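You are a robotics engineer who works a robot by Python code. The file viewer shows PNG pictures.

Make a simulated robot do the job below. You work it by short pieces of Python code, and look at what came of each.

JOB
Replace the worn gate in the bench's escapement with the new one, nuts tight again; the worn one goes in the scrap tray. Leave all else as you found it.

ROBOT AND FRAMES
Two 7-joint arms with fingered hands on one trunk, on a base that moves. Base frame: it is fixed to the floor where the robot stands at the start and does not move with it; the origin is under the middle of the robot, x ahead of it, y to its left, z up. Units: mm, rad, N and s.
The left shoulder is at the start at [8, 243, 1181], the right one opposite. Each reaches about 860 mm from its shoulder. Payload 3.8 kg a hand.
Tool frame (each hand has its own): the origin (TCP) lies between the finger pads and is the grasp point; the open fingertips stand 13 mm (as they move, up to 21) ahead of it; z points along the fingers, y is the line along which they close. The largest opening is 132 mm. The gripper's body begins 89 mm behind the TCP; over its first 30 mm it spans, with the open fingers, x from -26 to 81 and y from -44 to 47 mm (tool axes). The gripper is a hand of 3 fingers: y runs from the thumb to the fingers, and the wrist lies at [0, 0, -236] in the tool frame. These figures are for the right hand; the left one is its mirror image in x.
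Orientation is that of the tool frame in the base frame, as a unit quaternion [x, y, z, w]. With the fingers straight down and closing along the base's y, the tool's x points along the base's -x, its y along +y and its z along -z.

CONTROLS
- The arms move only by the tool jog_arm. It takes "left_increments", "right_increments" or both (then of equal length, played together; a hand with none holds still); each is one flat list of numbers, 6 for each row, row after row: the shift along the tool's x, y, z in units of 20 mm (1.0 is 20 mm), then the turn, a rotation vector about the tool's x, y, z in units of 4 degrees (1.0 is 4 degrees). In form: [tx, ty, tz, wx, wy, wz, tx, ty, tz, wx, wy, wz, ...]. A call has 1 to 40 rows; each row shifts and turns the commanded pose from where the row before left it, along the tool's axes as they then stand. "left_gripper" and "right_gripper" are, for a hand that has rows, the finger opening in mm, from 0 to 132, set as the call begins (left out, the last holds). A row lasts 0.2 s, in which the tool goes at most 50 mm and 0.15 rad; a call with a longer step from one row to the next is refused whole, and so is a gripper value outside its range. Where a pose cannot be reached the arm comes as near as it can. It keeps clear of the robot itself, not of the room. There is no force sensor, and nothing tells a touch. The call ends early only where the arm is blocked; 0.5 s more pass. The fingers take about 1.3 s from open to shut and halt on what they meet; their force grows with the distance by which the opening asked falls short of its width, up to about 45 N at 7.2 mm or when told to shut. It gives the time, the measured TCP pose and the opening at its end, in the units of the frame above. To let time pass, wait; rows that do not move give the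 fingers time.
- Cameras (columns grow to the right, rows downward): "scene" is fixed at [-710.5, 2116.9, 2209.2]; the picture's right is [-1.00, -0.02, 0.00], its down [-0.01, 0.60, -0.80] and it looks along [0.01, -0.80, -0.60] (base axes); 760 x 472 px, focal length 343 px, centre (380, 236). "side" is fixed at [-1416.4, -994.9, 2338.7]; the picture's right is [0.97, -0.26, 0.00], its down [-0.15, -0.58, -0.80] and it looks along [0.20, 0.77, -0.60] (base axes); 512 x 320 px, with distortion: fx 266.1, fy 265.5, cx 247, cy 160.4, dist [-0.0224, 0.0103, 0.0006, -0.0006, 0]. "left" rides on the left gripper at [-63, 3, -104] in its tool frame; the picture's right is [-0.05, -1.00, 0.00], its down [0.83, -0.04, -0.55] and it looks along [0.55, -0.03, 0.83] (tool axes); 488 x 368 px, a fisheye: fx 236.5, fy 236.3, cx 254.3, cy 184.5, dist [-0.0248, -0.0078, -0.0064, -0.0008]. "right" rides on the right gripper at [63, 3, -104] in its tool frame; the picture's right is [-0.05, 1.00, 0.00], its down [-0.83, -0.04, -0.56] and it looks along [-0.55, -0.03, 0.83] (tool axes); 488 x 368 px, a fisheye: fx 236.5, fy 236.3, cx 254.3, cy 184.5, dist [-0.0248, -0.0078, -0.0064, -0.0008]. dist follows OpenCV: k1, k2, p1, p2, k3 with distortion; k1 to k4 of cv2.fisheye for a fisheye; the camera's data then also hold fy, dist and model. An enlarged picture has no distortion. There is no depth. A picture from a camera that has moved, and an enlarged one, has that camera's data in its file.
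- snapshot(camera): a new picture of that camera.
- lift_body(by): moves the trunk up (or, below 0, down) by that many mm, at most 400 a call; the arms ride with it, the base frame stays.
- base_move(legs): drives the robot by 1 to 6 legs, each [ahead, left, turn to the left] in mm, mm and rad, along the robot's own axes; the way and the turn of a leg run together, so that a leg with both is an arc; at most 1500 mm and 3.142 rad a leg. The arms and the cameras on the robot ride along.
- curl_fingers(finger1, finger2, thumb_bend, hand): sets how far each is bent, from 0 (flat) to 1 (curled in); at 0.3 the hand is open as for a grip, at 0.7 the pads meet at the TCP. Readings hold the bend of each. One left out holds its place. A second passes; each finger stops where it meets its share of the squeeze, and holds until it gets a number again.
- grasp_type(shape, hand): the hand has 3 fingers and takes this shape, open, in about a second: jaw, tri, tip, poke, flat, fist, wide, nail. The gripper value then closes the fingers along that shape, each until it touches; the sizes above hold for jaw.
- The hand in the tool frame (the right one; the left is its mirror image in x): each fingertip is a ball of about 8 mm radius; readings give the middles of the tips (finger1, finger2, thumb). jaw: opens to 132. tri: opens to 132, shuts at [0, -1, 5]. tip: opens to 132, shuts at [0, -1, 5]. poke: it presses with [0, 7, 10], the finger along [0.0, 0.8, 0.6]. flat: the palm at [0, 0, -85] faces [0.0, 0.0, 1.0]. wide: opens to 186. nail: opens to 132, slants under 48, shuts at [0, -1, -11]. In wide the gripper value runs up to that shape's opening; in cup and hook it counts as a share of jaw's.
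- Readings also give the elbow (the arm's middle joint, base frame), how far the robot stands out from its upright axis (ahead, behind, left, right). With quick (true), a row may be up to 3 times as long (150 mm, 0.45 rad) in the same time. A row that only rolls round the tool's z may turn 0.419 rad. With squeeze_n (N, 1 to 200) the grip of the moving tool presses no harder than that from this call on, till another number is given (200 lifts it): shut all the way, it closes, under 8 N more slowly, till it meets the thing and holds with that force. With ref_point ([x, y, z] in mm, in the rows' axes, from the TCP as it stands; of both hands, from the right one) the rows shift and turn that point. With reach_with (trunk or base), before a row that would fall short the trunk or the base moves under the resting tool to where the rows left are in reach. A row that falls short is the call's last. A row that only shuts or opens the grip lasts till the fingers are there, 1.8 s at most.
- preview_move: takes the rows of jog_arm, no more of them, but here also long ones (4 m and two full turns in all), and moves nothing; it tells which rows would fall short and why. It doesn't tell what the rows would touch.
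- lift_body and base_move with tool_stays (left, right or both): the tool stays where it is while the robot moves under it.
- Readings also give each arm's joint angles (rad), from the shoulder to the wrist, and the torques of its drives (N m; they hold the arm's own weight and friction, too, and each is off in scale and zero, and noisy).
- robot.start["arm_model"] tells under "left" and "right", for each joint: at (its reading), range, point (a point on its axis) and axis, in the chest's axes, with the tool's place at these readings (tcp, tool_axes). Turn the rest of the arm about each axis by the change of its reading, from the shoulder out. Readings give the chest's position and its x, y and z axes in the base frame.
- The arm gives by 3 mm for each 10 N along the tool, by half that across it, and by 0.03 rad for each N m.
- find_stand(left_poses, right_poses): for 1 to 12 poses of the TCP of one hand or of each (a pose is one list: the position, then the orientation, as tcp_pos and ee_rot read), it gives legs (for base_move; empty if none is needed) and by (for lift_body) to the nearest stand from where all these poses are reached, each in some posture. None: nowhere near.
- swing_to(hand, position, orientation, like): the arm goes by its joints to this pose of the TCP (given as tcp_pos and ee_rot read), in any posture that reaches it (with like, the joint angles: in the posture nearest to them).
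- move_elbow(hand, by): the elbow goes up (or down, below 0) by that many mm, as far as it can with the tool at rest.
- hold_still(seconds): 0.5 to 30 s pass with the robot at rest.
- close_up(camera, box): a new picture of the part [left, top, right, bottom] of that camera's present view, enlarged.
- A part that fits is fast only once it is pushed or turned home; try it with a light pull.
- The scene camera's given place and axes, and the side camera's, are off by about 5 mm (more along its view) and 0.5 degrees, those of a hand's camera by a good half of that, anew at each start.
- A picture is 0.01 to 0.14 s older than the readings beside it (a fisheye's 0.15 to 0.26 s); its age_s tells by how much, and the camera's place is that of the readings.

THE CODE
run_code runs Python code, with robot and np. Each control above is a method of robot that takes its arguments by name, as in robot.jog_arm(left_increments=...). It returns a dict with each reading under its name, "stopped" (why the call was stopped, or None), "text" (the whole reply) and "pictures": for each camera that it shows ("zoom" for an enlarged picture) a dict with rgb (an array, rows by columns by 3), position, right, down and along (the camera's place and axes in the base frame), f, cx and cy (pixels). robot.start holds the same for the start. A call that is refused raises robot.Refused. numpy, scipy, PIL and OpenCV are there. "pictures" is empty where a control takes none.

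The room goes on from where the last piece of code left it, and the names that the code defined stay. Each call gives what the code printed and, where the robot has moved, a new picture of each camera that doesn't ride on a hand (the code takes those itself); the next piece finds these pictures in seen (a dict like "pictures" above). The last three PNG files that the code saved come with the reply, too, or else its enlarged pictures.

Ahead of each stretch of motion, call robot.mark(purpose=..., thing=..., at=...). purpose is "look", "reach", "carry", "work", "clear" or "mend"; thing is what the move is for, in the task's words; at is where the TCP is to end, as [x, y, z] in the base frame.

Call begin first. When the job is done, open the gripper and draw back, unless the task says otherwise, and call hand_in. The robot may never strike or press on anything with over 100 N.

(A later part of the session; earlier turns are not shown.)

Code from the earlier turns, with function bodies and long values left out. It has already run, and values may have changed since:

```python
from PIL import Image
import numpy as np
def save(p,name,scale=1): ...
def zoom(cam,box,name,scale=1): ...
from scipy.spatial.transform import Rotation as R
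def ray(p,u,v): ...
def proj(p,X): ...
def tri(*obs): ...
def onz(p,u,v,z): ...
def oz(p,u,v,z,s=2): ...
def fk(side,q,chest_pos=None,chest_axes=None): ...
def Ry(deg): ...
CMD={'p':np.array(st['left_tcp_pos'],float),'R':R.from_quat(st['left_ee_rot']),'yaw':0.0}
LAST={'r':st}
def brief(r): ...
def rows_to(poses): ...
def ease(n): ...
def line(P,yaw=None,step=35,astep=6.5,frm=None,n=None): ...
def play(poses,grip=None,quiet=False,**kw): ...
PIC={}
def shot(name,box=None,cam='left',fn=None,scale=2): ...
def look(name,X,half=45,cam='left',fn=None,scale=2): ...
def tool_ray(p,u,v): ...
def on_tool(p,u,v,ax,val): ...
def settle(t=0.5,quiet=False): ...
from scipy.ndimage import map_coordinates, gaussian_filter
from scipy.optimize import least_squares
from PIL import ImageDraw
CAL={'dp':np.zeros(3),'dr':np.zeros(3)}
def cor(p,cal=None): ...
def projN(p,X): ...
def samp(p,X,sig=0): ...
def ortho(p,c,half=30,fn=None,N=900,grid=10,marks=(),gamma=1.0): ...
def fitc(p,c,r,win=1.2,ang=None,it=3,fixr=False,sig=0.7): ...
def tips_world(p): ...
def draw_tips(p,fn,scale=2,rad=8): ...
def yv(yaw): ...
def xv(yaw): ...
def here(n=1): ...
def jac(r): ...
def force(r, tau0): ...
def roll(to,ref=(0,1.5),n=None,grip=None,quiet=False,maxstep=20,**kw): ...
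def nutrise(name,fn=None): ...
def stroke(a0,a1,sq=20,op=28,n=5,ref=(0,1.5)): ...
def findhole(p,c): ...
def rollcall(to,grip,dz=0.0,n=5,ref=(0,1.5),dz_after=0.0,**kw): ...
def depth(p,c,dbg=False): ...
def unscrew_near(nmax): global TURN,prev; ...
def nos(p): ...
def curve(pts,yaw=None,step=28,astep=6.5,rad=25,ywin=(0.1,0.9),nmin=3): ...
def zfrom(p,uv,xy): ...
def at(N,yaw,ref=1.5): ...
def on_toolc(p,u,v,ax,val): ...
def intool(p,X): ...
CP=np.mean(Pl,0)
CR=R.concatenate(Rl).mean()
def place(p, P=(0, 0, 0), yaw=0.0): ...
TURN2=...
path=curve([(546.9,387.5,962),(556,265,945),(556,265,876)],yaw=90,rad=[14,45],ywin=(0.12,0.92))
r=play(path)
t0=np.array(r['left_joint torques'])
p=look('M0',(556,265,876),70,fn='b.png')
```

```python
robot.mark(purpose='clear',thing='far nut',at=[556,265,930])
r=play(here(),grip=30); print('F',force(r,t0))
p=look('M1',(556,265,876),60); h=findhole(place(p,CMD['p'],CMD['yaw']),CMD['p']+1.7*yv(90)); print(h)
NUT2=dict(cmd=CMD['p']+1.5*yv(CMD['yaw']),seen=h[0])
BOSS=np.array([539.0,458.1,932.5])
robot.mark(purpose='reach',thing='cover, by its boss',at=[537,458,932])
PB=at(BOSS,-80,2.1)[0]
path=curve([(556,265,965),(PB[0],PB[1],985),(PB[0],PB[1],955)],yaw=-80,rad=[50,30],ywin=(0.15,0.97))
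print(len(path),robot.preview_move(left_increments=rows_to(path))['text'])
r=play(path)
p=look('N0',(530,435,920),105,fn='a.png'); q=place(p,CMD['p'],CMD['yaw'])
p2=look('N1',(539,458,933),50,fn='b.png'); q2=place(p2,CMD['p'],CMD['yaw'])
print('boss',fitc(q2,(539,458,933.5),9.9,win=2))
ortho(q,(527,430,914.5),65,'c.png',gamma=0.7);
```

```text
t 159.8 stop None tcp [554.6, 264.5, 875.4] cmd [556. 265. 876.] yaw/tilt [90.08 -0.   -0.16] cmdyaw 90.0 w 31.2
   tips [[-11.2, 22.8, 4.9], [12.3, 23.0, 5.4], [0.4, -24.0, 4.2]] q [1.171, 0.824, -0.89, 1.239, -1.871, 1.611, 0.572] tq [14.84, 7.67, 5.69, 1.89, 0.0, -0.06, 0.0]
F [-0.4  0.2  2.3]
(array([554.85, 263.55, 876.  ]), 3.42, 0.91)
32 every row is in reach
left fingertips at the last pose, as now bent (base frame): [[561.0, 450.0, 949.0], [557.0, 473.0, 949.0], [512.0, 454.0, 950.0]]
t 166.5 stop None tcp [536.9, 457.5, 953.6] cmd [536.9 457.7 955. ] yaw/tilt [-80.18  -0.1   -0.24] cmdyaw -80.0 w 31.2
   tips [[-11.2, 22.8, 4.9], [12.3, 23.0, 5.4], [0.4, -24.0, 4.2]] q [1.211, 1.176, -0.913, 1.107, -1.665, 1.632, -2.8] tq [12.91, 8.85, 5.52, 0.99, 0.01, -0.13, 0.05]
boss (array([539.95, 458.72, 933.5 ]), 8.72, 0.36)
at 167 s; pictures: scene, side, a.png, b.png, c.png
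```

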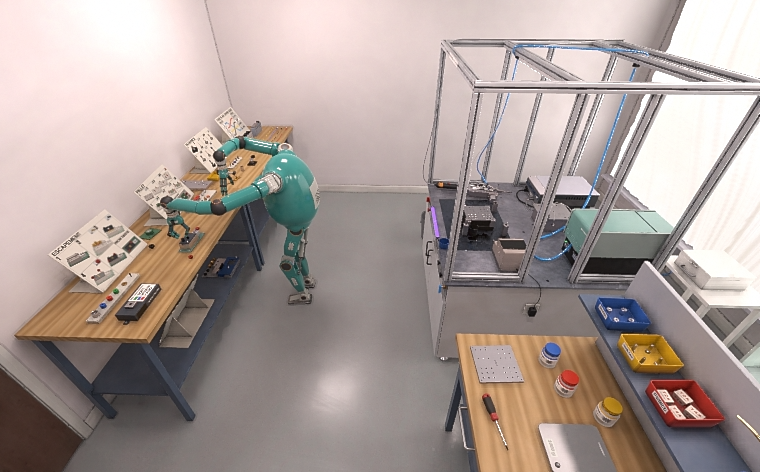

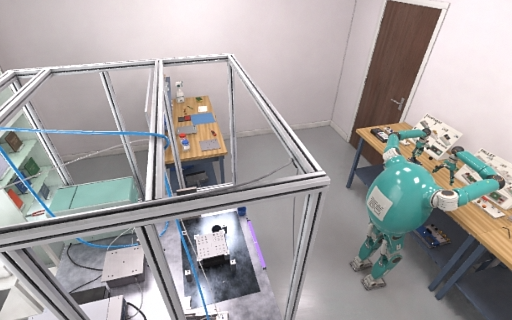

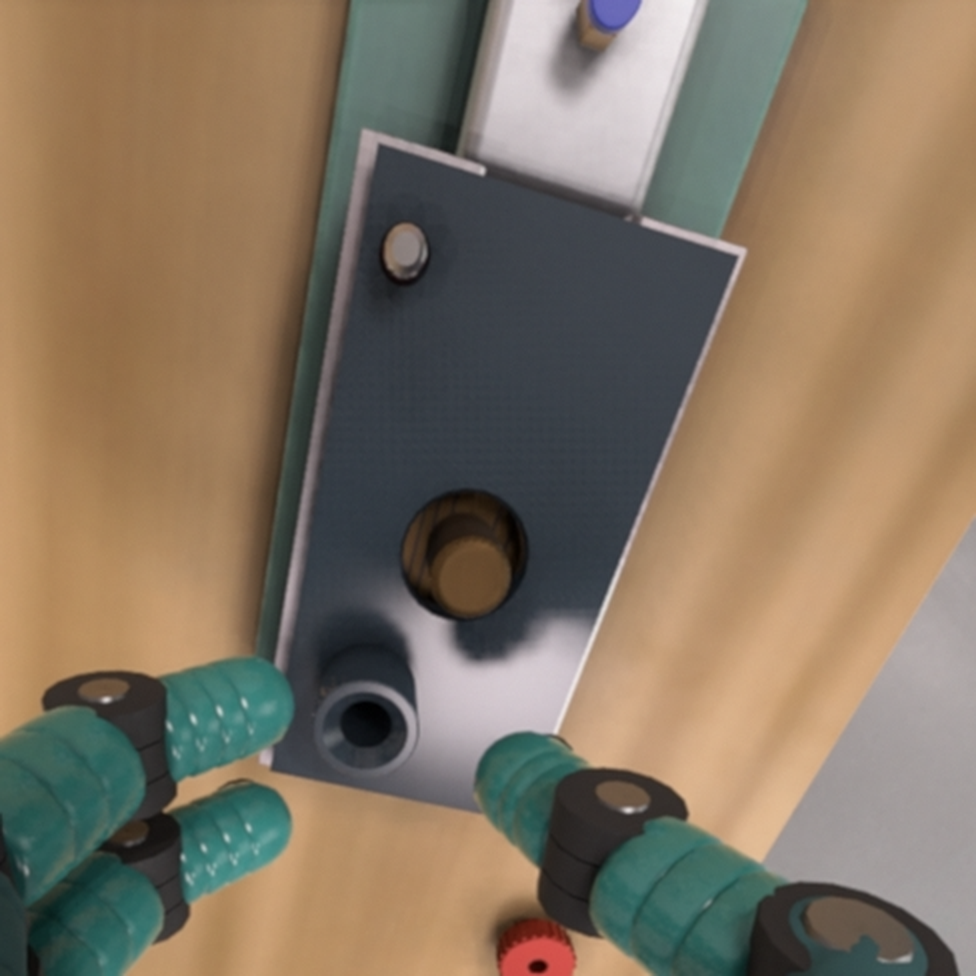

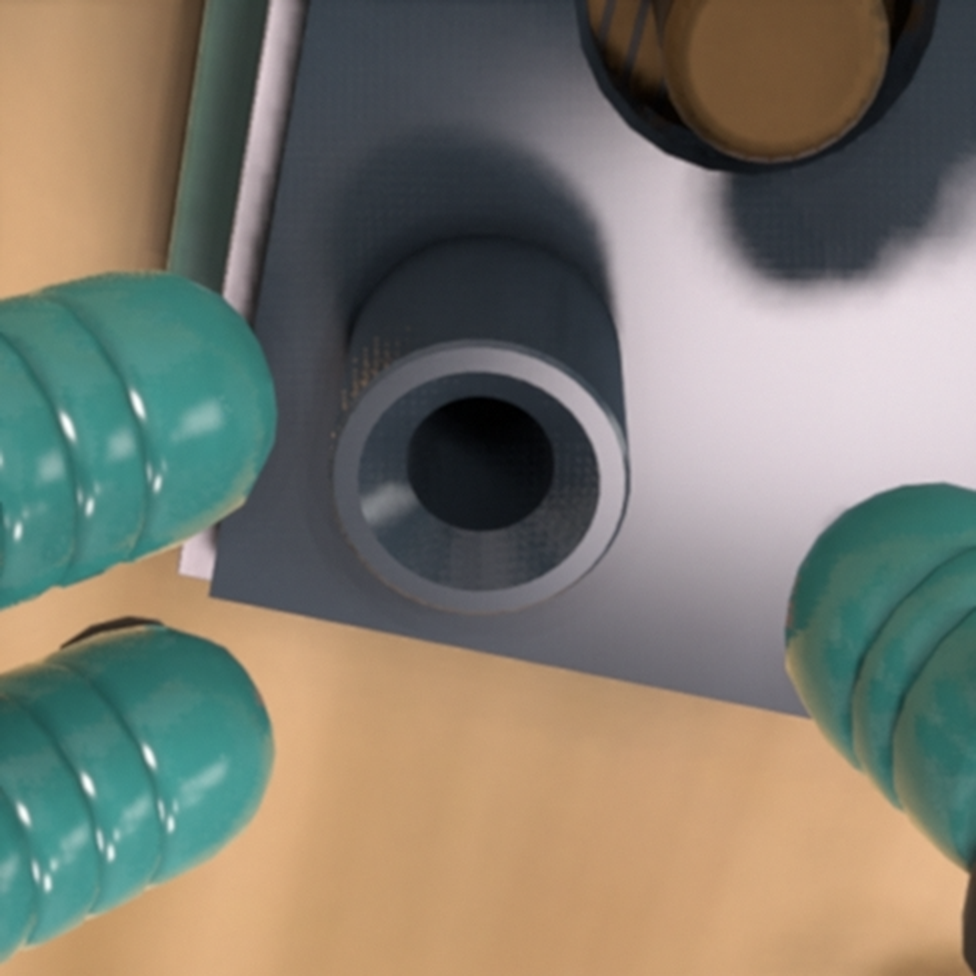

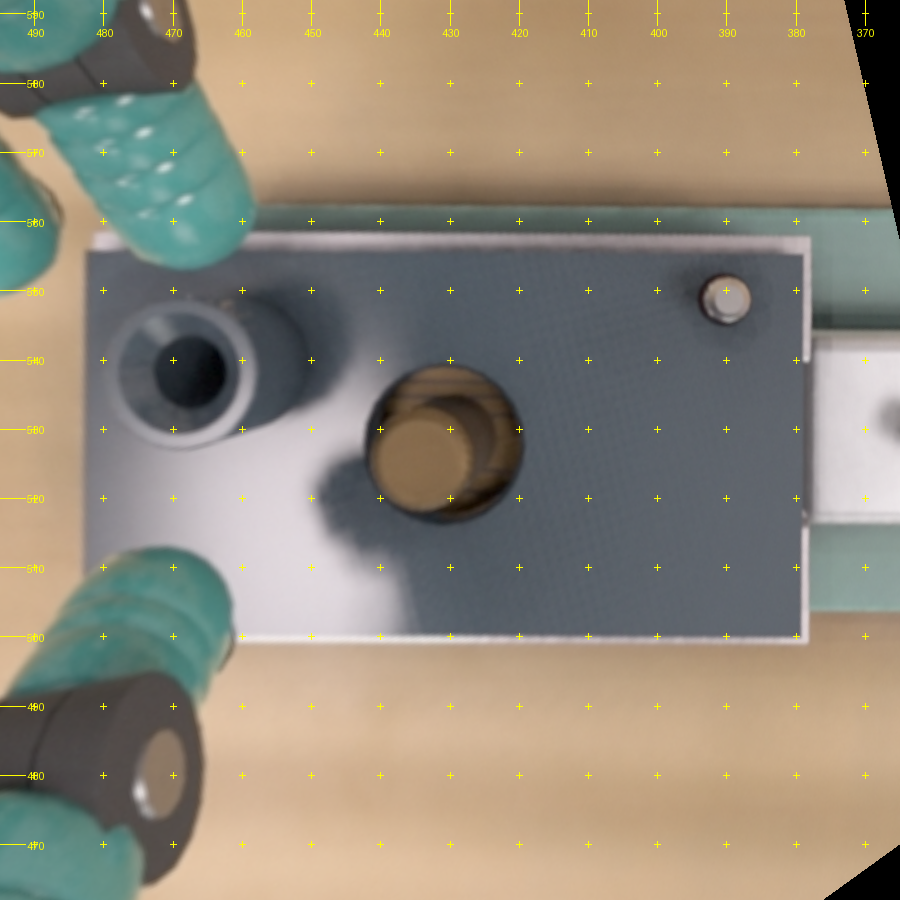

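```python
look('N2',(548,388,920),45)
obs=[]
def add(pn,fn,u,v,z,r=None,win=0.8,s=2):
    p=PIC[pn]; X=onz(cor(p),u/s,v/s,z); sg=1.5
    if r:
        try:
            c,rr,qq=fitc(p,X,r,win=win)
            if qq>0.55 and np.linalg.norm(c-X)<0.9: X=c; sg=0.6
        except Exception as e: pass
    o,d=ray(cor(p),*proj(cor(p),X)); uv=proj(cor(p),X)
    o,d=ray(p,*uv); dc=np.array([d@p['right'],d@p['down'],d@p['along']])
    obs.append((pn,fn,dc/np.linalg.norm(dc),sg/min(p['f'],1000)))
add('A1','near',268,552,930,3.3);add('A1','far',845,249,930,3.3);add('A1','boss',357,293,933,9.85);add('A1','knob',536,409,929)
add('A1','s1',168,572,872,3.5);add('A1','s2',161,198,872,3.5);add('A1','s3',953,625,872,3.5);add('A1','f1',938,448,909,3.2)
add('B1','near',213,723,930,3.3);add('B1','far',648,537,930,3.3);add('B1','boss',282,568,933,9.85);add('B1','knob',414,633,929)
add('B1','s1',130,675,872,3.5);add('B1','s2',130,434,872,3.5);add('B1','s3',714,709,872,3.5);add('B1','s4',819,483,872,3.5);add('B1','f1',710,631,909,3.2);add('B1','f2',790,636,909,3.2)
add('C1','near',470,738,930,3.4);add('C1','boss',342,483,933,9.85);add('C1','knob',615,368,929)
add('F0','s1',142,264,872,3.5);add('F0','boss',705,372,933,9.85);add('F0','near',331,566,930,3.4)
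add('K1','s4',505,65,872,3.5);add('K1','s3',662,97,872,3.5);add('K1','f1',581,188,909,3.2);add('K1','f2',593,128,909,3.2);add('K1','far',496,305,930);add('K1','knob',542,417,929);add('K1','boss',496,481,933)
add('L0w','s3',446,30,872,3.5);add('L0w','s4',333,159,872,3.5);add('L0w','f1',454,179,909,3.2);add('L0w','f2',400,134,909,3.2)
add('N0','knob',471,577,929);add('N0','boss',366,726,933,9.85);add('N0','stud2',405,249,926);add('K0','stud2',467,425,926);
add('K0','far',467,447,930,3.35); add('K0','knob',656,912,929)
same={'K0':'K1'}
feats=sorted({o[1] for o in obs}); pics=sorted({same.get(o[0],o[0]) for o in obs})
F0={'near':(504.7,470.6,930),'far':(547,387,930),'boss':(538,458,933),'knob':(526,429,929),'s1':(495,495,872),'s2':(555,494,872),'s3':(494,318,872),'s4':(554,317,872),'f1':(525,354,909),'f2':(525,334,909),'stud2':(547,387,926)}
def pose_prior(p):
    Rc=R.from_matrix(np.array([p['right'],p['down'],p['along']]).T)*CR.inv(); Rt=R.from_quat(p['rot'])
    Rm=R.concatenate([Rc,Rt]).mean(); P=0.6*(p['position']-Rc.apply(CP))+0.4*p['tcp']; return P,Rm
PP={n:pose_prior(PIC[n]) for n in pics}
def unpack(x):
    return x[:3],x[3:6],{f:x[6+3*i:9+3*i] for i,f in enumerate(feats)},{n:x[6+3*len(feats)+6*i:12+3*len(feats)+6*i] for i,n in enumerate(pics)}
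def res(x):
    dp,dr,Fx,Px=unpack(x); out=[dp/3.5,dr/np.radians(0.3)]
    for n in pics: out+=[Px[n][:3]/0.5,Px[n][3:]/np.radians(0.1)]
    for pn,fn,dc,sg in obs:
        n=same.get(pn,pn); P,Rm=PP[n]; P=P+Px[n][:3]; Rm=R.from_rotvec(Px[n][3:])*Rm
        v=(Rm*R.from_rotvec(dr)*CR).inv().apply(Fx[fn]-P-Rm.apply(CP+dp)); v/=np.linalg.norm(v)
        out.append((v-dc)/sg)
    return np.concatenate(out)
x0=np.r_[np.zeros(6),np.concatenate([F0[f] for f in feats]),np.zeros(6*len(pics))]
s=least_squares(res,x0,loss='soft_l1',x_scale='jac'); dp,dr,Fx,Px=unpack(s.x)
cov=np.linalg.inv(s.jac.T@s.jac); sd=np.sqrt(np.diag(cov))
print('dp',dp,sd[:3],'dr',np.degrees(dr),np.degrees(sd[3:6]),'cost',s.cost)
for f in feats: print(f,Fx[f].round(2))
for n in pics: print(n,Px[n][:3].round(2),np.degrees(Px[n][3:]).round(2))
rr=res(s.x)[6+6*len(pics):].reshape(-1,3); print([(o[0],o[1],round(float(np.linalg.norm(e)),1)) for o,e in zip(obs,rr) if np.linalg.norm(e)>1.5])
```

```text
dp [-0.993 -0.386 -0.024] [1.064 1.26  3.499] dr [0.647 0.059 0.312] [0.397 0.243 0.42 ] cost 28.8821506032467
boss [539.34 457.89 928.33]
f1 [525.58 349.86 904.7 ]
f2 [525.83 330.93 906.44]
far [548.01 385.76 926.7 ]
knob [526.97 427.82 923.75]
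near [505.25 470.46 925.5 ]
s1 [496.5  494.2  866.22]
s2 [558.51 493.04 867.91]
s3 [494.15 313.31 869.68]
s4 [555.8  314.63 872.49]
stud2 [548.05 386.54 921.24]
A1 [-0.88 -1.01 -0.15] [-0.03  0.02 -0.  ]
B1 [0.27 0.14 0.14] [-0.01 -0.02 -0.02]
C1 [ 0.96 -0.85 -0.31] [-0.   -0.   -0.01]
F0 [-0.63  0.06 -0.02] [0.   0.01 0.  ]
K1 [ 0.53 -0.18  0.17] [ 0.01 -0.01  0.05]
L0w [-1.86  1.21 -0.08] [ 0.    0.02 -0.06]
N0 [0.31 0.62 0.24] [ 0.01 -0.01  0.  ]
[('K1', 's4', 2.8), ('L0w', 's3', 3.6), ('L0w', 's4', 2.4), ('L0w', 'f2', 2.5)]
at 167 s; pictures: 245_zoom.png
```

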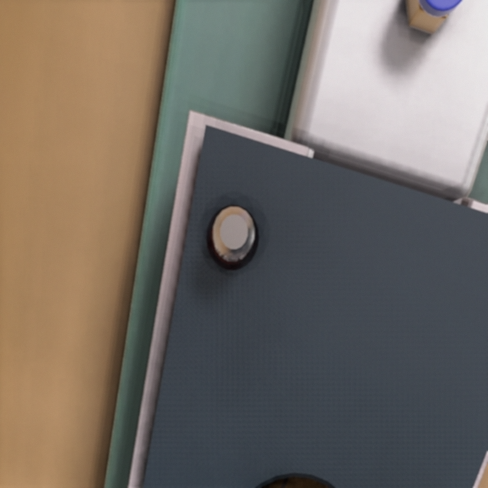

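```python
def res2(x):
    dp,dr,Fx,Px=unpack(x); r_=res(x); r_[2]=0
    zs=np.array([Fx[k][2] for k in('s1','s2','s3','s4')])
    ex=[(zs-zs.mean())/0.05,[(Fx['near'][2]-930)/0.05,(Fx['far'][2]-930)/0.05,(Fx['f1'][2]-Fx['f2'][2])/0.05,(Fx['far'][0]-Fx['stud2'][0])/0.15,(Fx['far'][1]-Fx['stud2'][1])/0.15]]
    return np.concatenate([r_]+ex)
s=least_squares(res2,x0,x_scale='jac'); s=least_squares(res2,s.x,loss='soft_l1',x_scale='jac'); dp,dr,Fx,Px=unpack(s.x)
cov=np.linalg.inv(s.jac.T@s.jac); sd=np.sqrt(np.diag(cov))
print('dp',dp,sd[:3],'dr',np.degrees(dr),np.degrees(sd[3:6]),'cost',s.cost)
for f in feats: print(f,Fx[f].round(2))
for n in pics: print(n,Px[n][:3].round(2),np.degrees(Px[n][3:]).round(2))
rr=res(s.x)[6+6*len(pics):].reshape(-1,3); print([(o[0],o[1],round(float(np.linalg.norm(e)),1)) for o,e in zip(obs,rr) if np.linalg.norm(e)>1.5])
```

```text
dp [-1.409 -1.077 -4.284] [1.023 1.045 1.295] dr [0.253 0.153 0.319] [0.224 0.243 0.431] cost 32.625440958792595
boss [539.52 458.2  932.54]
f1 [525.56 350.39 908.34]
f2 [525.86 330.8  908.34]
far [548.23 386.03 930.  ]
knob [527.1  428.11 927.41]
near [505.48 470.77 930.  ]
s1 [496.9  494.83 872.26]
s2 [558.59 493.79 872.26]
s3 [494.11 313.58 872.26]
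s4 [556.65 313.81 872.26]
stud2 [548.26 386.07 926.04]
A1 [-0.79 -1.28 -0.2 ] [-0.03  0.02 -0.01]
B1 [0.26 0.06 0.03] [ 0.01 -0.01  0.01]
C1 [ 0.88 -0.54 -0.22] [ 0.    0.   -0.01]
F0 [-0.67  0.12 -0.08] [-0.    0.02  0.01]
K1 [ 0.6  -0.25  0.22] [ 0.01 -0.01  0.05]
L0w [-2.32  1.81 -0.14] [ 0.01  0.03 -0.07]
N0 [0.3  0.66 0.56] [ 0.   -0.01 -0.  ]
[('K1', 's4', 2.6), ('L0w', 's3', 3.6), ('L0w', 's4', 3.7), ('L0w', 'f1', 1.6), ('L0w', 'f2', 1.9), ('N0', 'boss', 1.6)]
at 167 s; pictures: none, as the robot has not moved
```

```python
CAL['dp']=dp.copy(); CAL['dr']=dr.copy(); FX={k:v.copy() for k,v in Fx.items()}
for nm in('D1','E1','E2','G2','I0','J0','L9','M0'):
    q=place(PIC[nm]); h=findhole(q,(0,1.7,0)); print(nm,h)
q2=place(PIC['N1'],CMD['p'],CMD['yaw']); print('boss',fitc(q2,(539.5,458.2,932.5),8.2,win=0.9), fitc(cor(PIC['N1'],{'dp':np.zeros(3),'dr':np.zeros(3)}),(539.5,458.2,932.5),8.2,win=0.9))
BOSS=np.array([539.4,458.2,932.3])
r=play(line(at(BOSS,-80,2.0)[0],n=3)); t0=np.array(r['left_joint torques'])
p=look('N3',(539,458,930),60,fn='a.png'); print(fitc(place(p),(0,2,0.5),8.2,win=1.5))
```

```text
D1 (array([0.5 , 1.32, 0.  ]), 3.5, 0.94)
E1 (array([-0.05,  1.89,  0.  ]), 3.53, 0.94)
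E2 (array([-0.01,  1.78,  0.  ]), 3.53, 0.97)
G2 (array([0.46, 1.78, 0.  ]), 3.55, 0.99)
I0 (array([0.22, 2.09, 0.  ]), 3.54, 0.99)
J0 (array([0.15, 2.11, 0.  ]), 3.53, 1.0)
L9 (array([-0.26,  1.16,  0.  ]), 3.3, 0.83)
M0 (array([-0.5 ,  1.29,  0.  ]), 3.49, 0.92)
boss (array([539.36, 458.42, 932.5 ]), 8.89, 0.48) (array([538.67, 457.86, 932.5 ]), 8.05, 1.0)
t 167.5 stop None tcp [535.8, 457.9, 931.9] cmd [537.4 457.9 932.3] yaw/tilt [-80.18  -0.01  -0.16] cmdyaw -80.0 w 31.2
   tips [[-11.2, 22.8, 4.9], [12.3, 23.0, 5.4], [0.4, -24.0, 4.2]] q [1.18, 1.159, -0.922, 1.098, -1.674, 1.59, -2.803] tq [12.69, 8.76, 5.45, 0.72, -0.09, -0.17, 0.04]
(array([-1.19,  2.42,  0.5 ]), 8.12, 0.99)
at 168 s; pictures: scene, side, a.png
```

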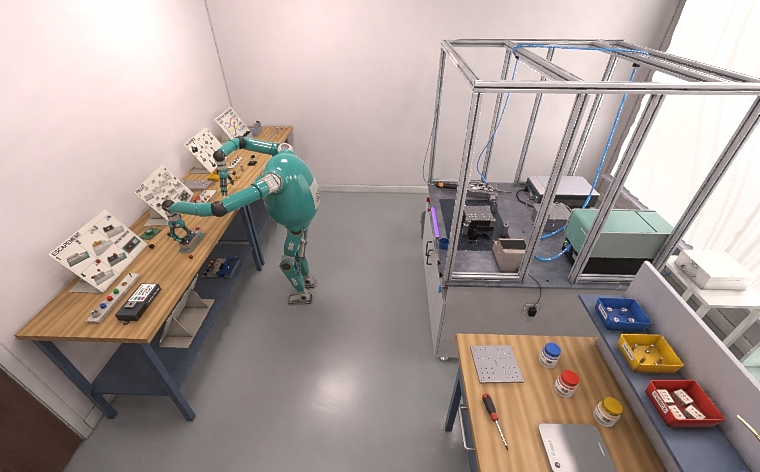

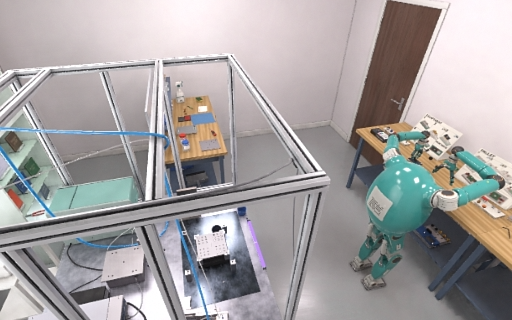

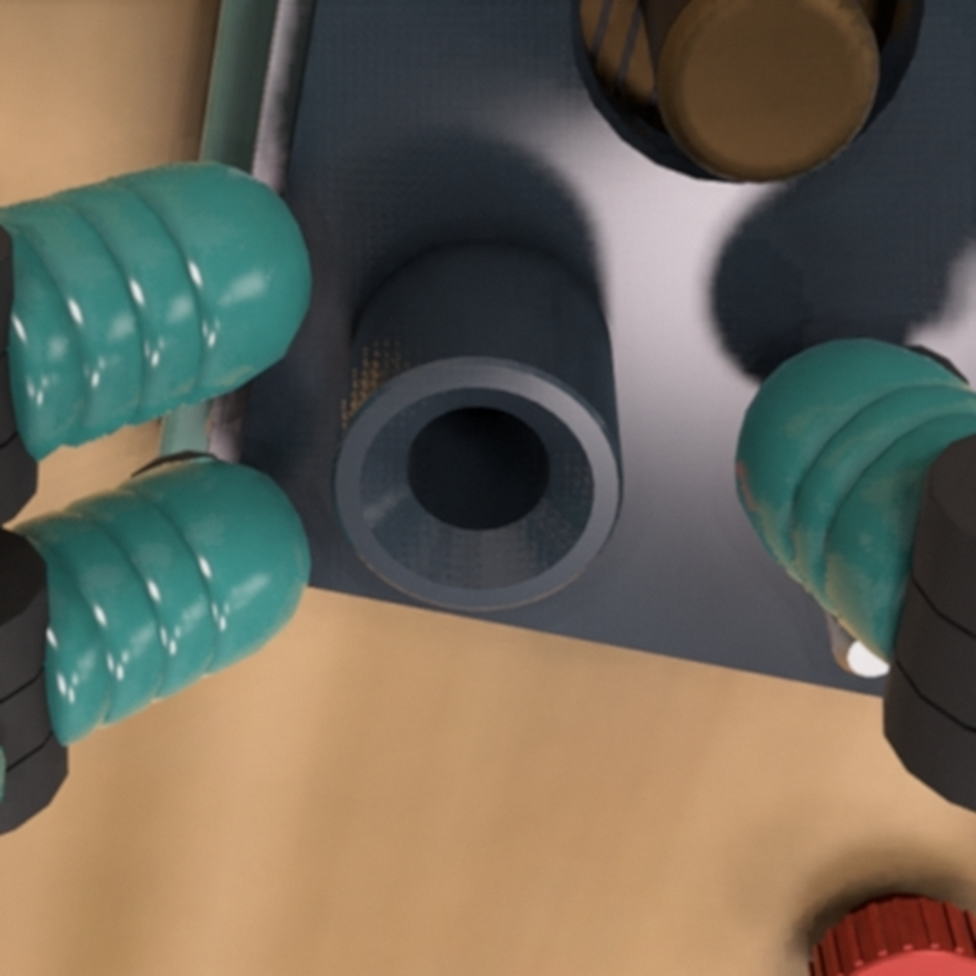

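```python
robot.mark(purpose='carry',thing='cover to the bench',at=[488,262,884])
r=play(here(),grip=0,squeeze_n=45); print('F',force(r,t0))
COVER=dict(p=CMD['p'].copy(),yaw=CMD['yaw'])
shot('O0w'); look('O0',(530,430,915),110); look('O0s',(548,386,915),45); look('O0b',(530,455,925),70,fn='a.png')
r=play(line(CMD['p']+[0,0,30],n=5)); print('F',force(r,t0))
shot('O1w',fn='b.png'); look('O1',(530,430,945),110); look('O1s',(548,386,945),45); look('S10',(527,430,935),16,cam='scene',fn='c.png');
```

```text
t 169.2 stop None tcp [535.9, 457.8, 931.6] cmd [537.4 457.9 932.3] yaw/tilt [-80.18  -0.09  -0.07] cmdyaw -80.0 w 10.9
   tips [[-11.9, 11.7, 4.8], [12.4, 14.0, 4.8], [-0.1, -11.6, 3.6]] q [1.18, 1.159, -0.922, 1.098, -1.676, 1.59, -2.801] tq [13.18, 9.87, 5.62, 0.97, -0.05, -0.08, 0.01]
F [-0.5 -0.   1.3]
t 170.7 stop None tcp [537.3, 457.6, 961.4] cmd [537.4 457.9 962.3] yaw/tilt [-80.18  -0.09  -0.07] cmdyaw -80.0 w 10.6
   tips [[-12.2, 9.6, 3.7], [12.4, 14.0, 4.8], [-0.9, -11.3, 2.1]] q [1.225, 1.178, -0.915, 1.101, -1.663, 1.646, -2.8] tq [13.82, 9.5, 5.77, 1.11, 0.05, -0.01, 0.05]
F [-0.8 -0.4  2.1]
at 171 s; pictures: scene, side, a.png, b.png, c.png
```

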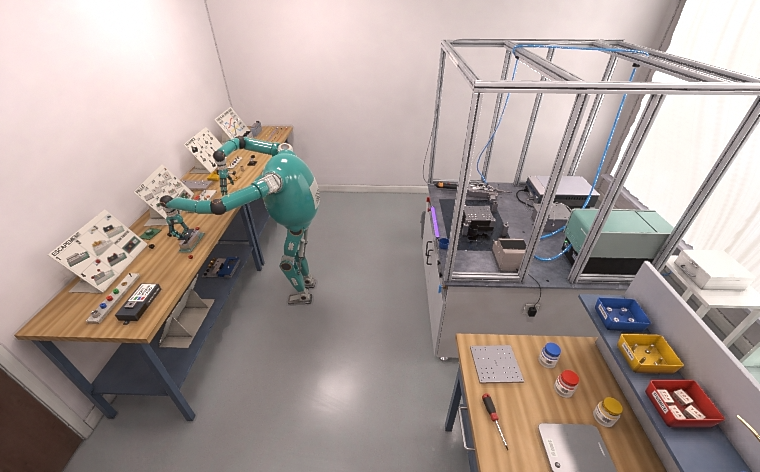

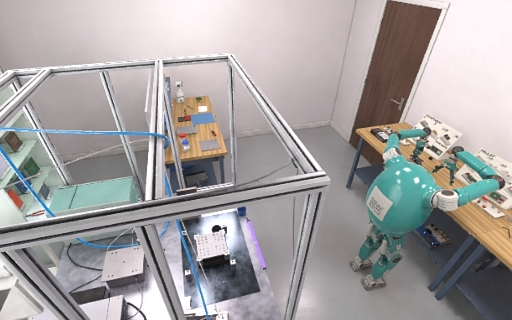

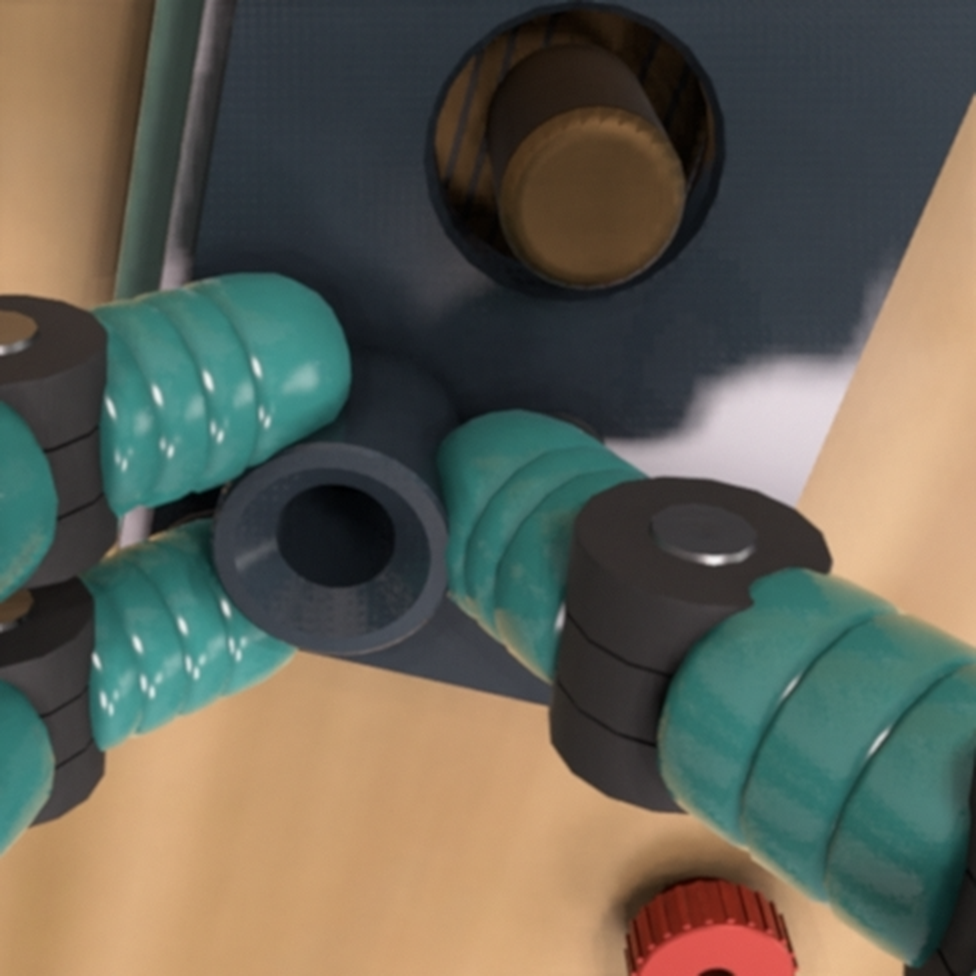

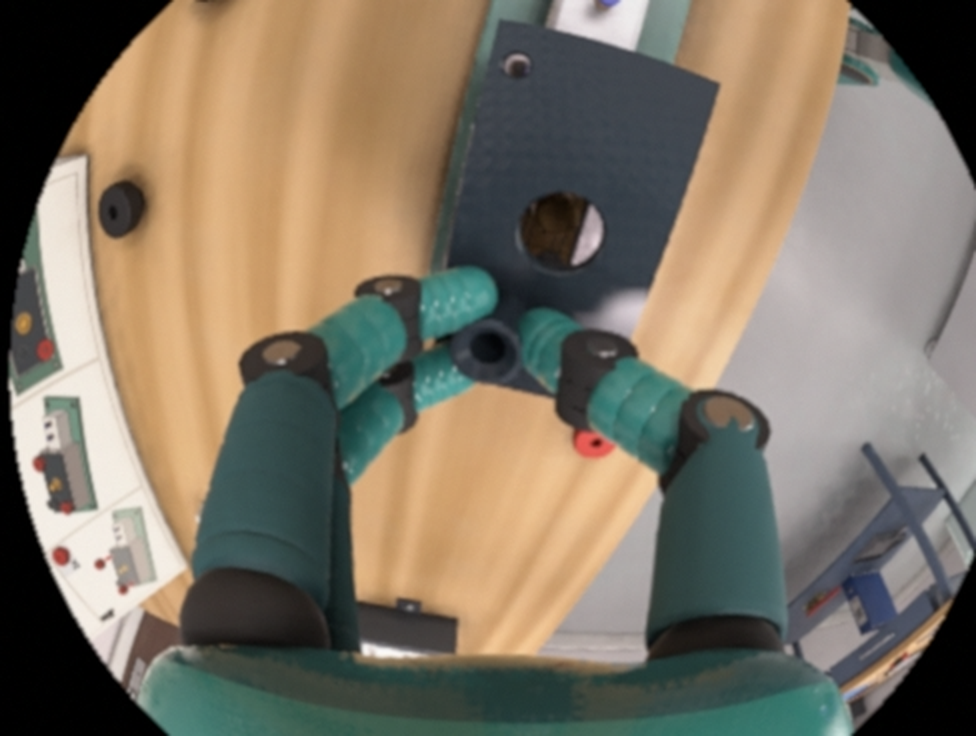

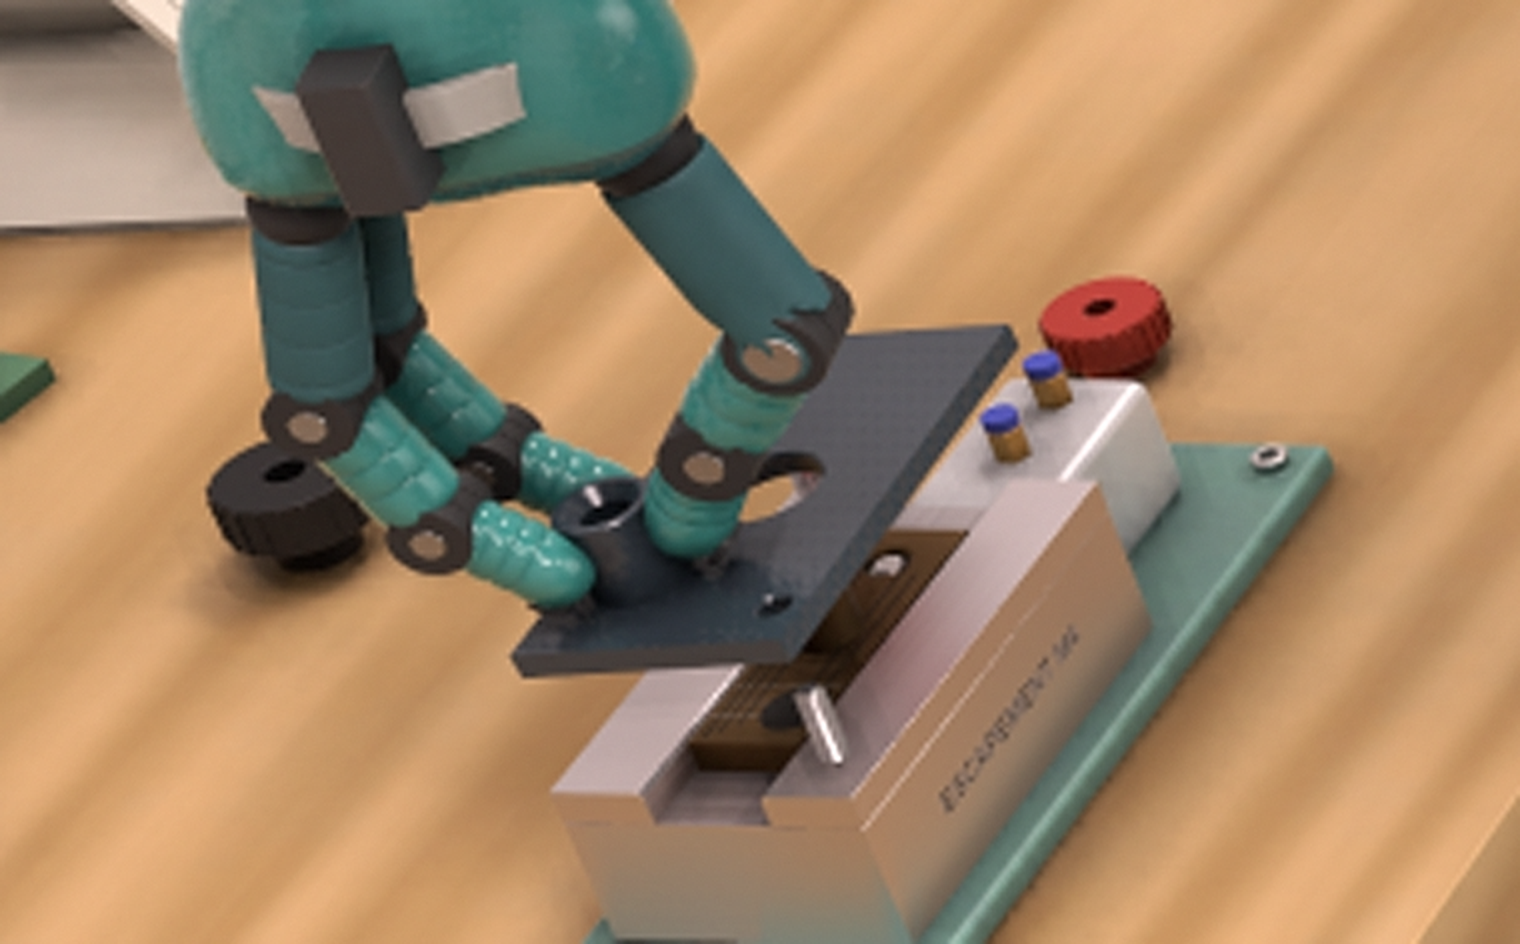

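```python
save(PIC['O0'],'a.png',2); save(PIC['O1'],'b.png',2); save(PIC['O0w'],'c.png',2)
```

```text
at 171 s; pictures: a.png, b.png, c.png
```

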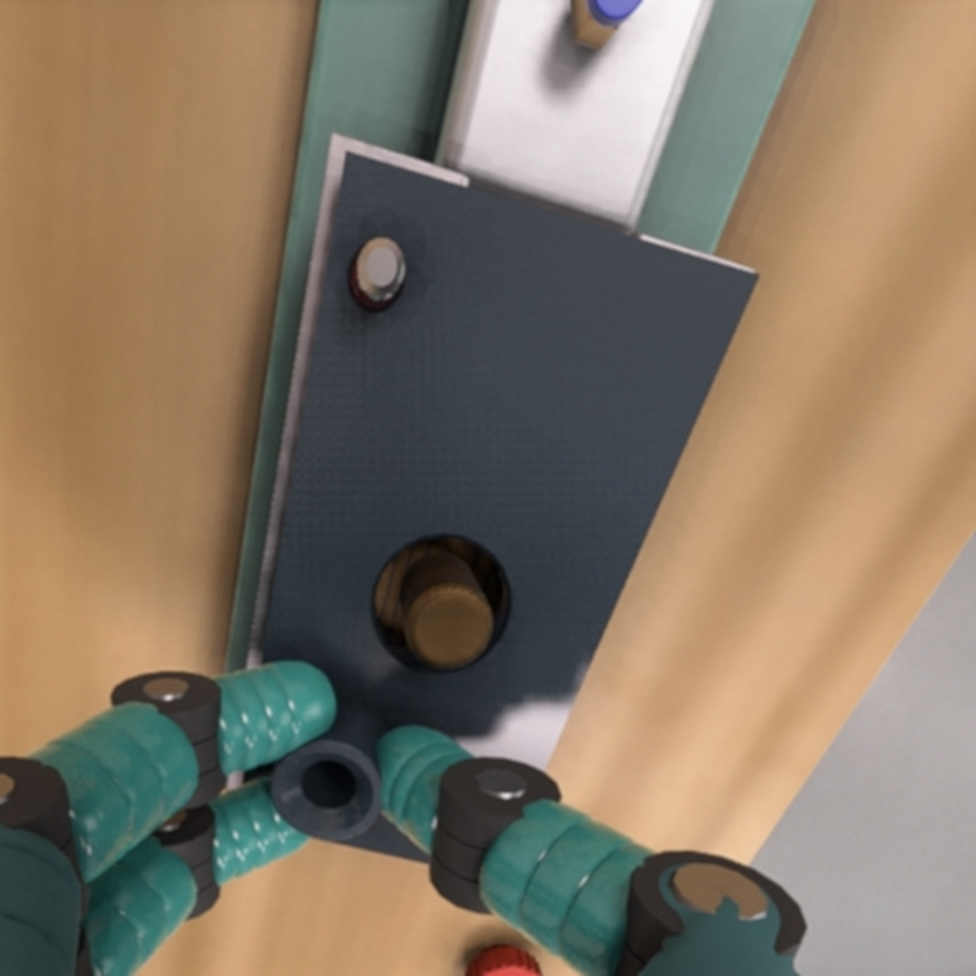

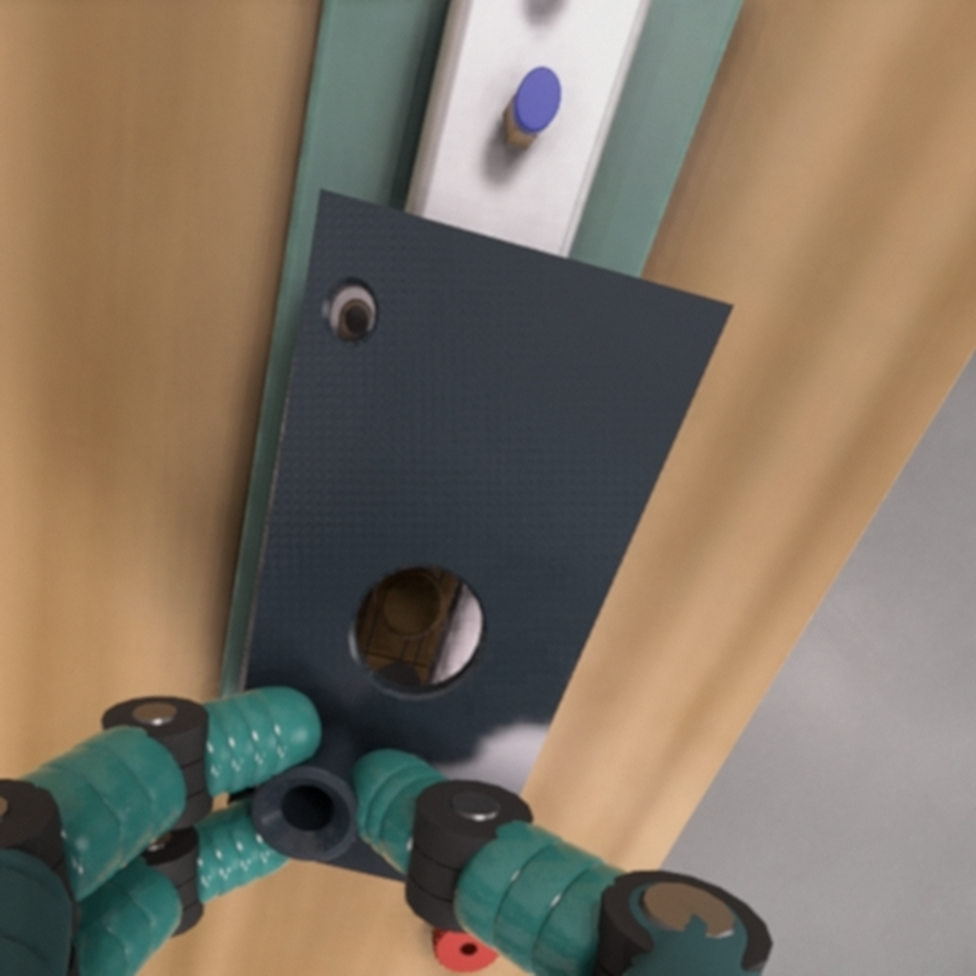

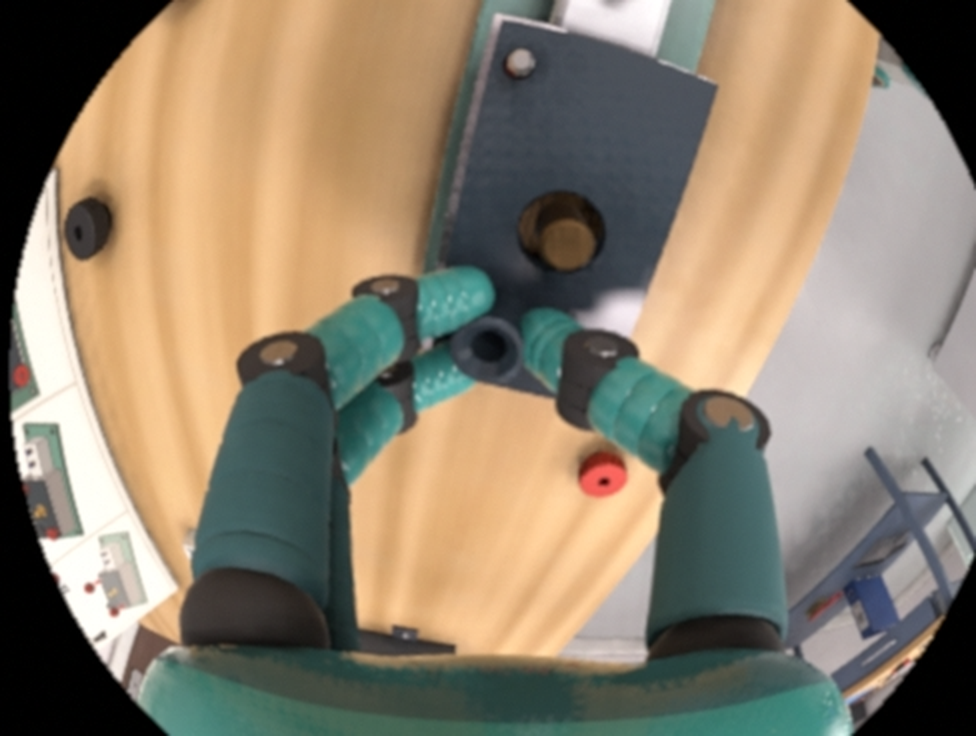

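```python
def seg(a,b,n=12,t0=0.04,t1=0.96):
    a,b=np.array(a,float),np.array(b,float); t=np.linspace(t0,t1,n)[:,None]; d=(b-a)/np.linalg.norm(b-a)
    return np.c_[a+(b-a)*t,np.tile(d,(n,1))]
def circ(c,r,n=24,a0=0,a1=360):
    a=np.radians(np.linspace(a0,a1,n,endpoint=(a1-a0<360))); 
    return np.c_[c[0]+r*np.cos(a),c[1]+r*np.sin(a),np.full(n,c[2]),-np.sin(a),np.cos(a),np.zeros(n)]
def edges(q,M,win):
    uv=projN(q,M[:,:3]); t=projN(q,M[:,:3]+0.1*M[:,3:])-uv; t/=np.linalg.norm(t,axis=1)[:,None]; nn=np.c_[-t[:,1],t[:,0]]
    s=np.arange(-win,win+.01,0.2); im=q['rgb'].astype(float); H,W=im.shape[:2]; I=0
    for w in(-1.5,0,1.5):
        G=uv[:,None]+nn[:,None]*s[None,:,None]+w*t[:,None]-0.5
        I=I+np.stack([map_coordinates(im[...,c],[G[...,1],G[...,0]],order=1,mode='nearest') for c in range(3)],-1)/3
    g=np.linalg.norm(gaussian_filter(np.sqrt(I+5)*16,(0,3,0),order=(0,1,0),mode='nearest'),axis=-1)*np.exp(-0.25*(s/win)**2)
    j=g.argmax(1); ok=(j>1)&(j<len(s)-2)&(g.max(1)>0.35)&(uv[:,0]>3)&(uv[:,0]<W-3)&(uv[:,1]>3)&(uv[:,1]<H-3)
    return uv+nn*s[j][:,None],nn,ok
def xf(M,x):
    Rm=R.from_rotvec(np.radians(x[3:6])); return np.c_[Rm.apply(M[:,:3])+x[:3],Rm.apply(M[:,3:])]
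def fitmodel(qs,model,x0,free,wins=(6,4,2.5,2),prior=None):
    # qs: pictures (already corrected); model(x,k) gives edge points in the object's frame for picture k
    x=np.array(x0,float); free=list(free)
    for w in wins:
        E=[edges(q,xf(model(x,k),x),w) for k,q in enumerate(qs)]
        def f(t):
            y=x.copy(); y[free]=t
            o=[(((projN(q,xf(model(y,k),y)[:,:3])-e[0])*e[1]).sum(1))[e[2]] for k,(q,e) in enumerate(zip(qs,E))]
            if prior is not None: o.append(((y-np.array(x0))/np.array(prior))[free]*0.3)
            return np.concatenate(o)
        s=least_squares(f,x[free],loss='cauchy',f_scale=0.4); x[free]=s.x
    sd=np.zeros(len(x)); sd[free]=np.sqrt(np.diag(np.linalg.pinv(s.jac.T@s.jac)))*0.35
    return x,sd,round(float(np.mean(np.abs(s.fun)<0.6)),2)
def overlay(q,M,fn,scale=2):
    im=Image.fromarray(q['rgb'].astype(np.uint8)); im=im.resize((im.width*scale,im.height*scale),Image.LANCZOS); d=ImageDraw.Draw(im)
    for u,v in projN(q,M[:,:3])*scale: d.ellipse([u-1.3,v-1.3,u+1.3,v+1.3],fill='yellow')
    im.save(fn)
def cover_model(x,k=0):
    W,L,rc,hx,hy,rh,bx,by,bz,rb=x[6:16]
    return np.vstack([seg((W,-L,0),(-W,-L,0),16),seg((W,-L,0),(W,L,0),16,t1=0.62),seg((-W,-L,0),(-W,L,0),20,t1=0.8),seg((W,L,0),(-W,L,0),6,0.42,0.75),
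      circ((0,0,0),rc,28),circ((hx,hy,0),rh,14),circ((bx,by,bz),rb,20)])
q0=cor(place(PIC['O0'],COVER['p']+[0,0,-0.7],-80)); qn=cor(place(PIC['N0'],(536.9,457.7,954.3),-80))
xc=[526.9,428.3,914,0,0,-0.7, 28,52,11.3,22,-42,3.6,12,30,19,8.1]
x,sd,ok=fitmodel([qn],cover_model,xc,[0,1,5,6,7,8,9,10,11,12,13,14],wins=(8,5,3,2)); print(x,ok)
x,sd,ok=fitmodel([q0],cover_model,x,[0,1,5,6,7,8,9,10,11,12,13,14],wins=(8,5,3,2)); print(x,sd,ok); XC=x.copy()
overlay(q0,xf(cover_model(x),x),'a.png')
q1=cor(place(PIC['O1'],COVER['p']+[0,0,-0.7],-80))
x1,sd,ok=fitmodel([q1],cover_model,XC,range(6),wins=(8,5,3,2)); print(x1[:6],sd[:6],ok)
overlay(q1,xf(cover_model(x1),x1),'b.png')
```

```text
[527.735 428.939 914.      0.      0.     -0.64   28.996  53.415  11.647  21.254 -42.059   3.406  11.084  32.201  14.412   8.1  ] 0.89
[527.472 429.864 914.      0.      0.     -0.014  30.991  54.885  12.046  21.058 -43.811   3.475  14.932  20.349  34.538   8.1  ] [0.049 0.052 0.    0.    0.    0.078 0.044 0.058 0.054 0.07  0.071 0.03  0.102 0.289 0.494 0.   ] 0.69
[527.261 429.812 914.162  -1.961   0.986   0.75 ] [0.038 0.023 0.102 0.158 0.108 0.049] 0.54
at 171 s; pictures: a.png, b.png
```

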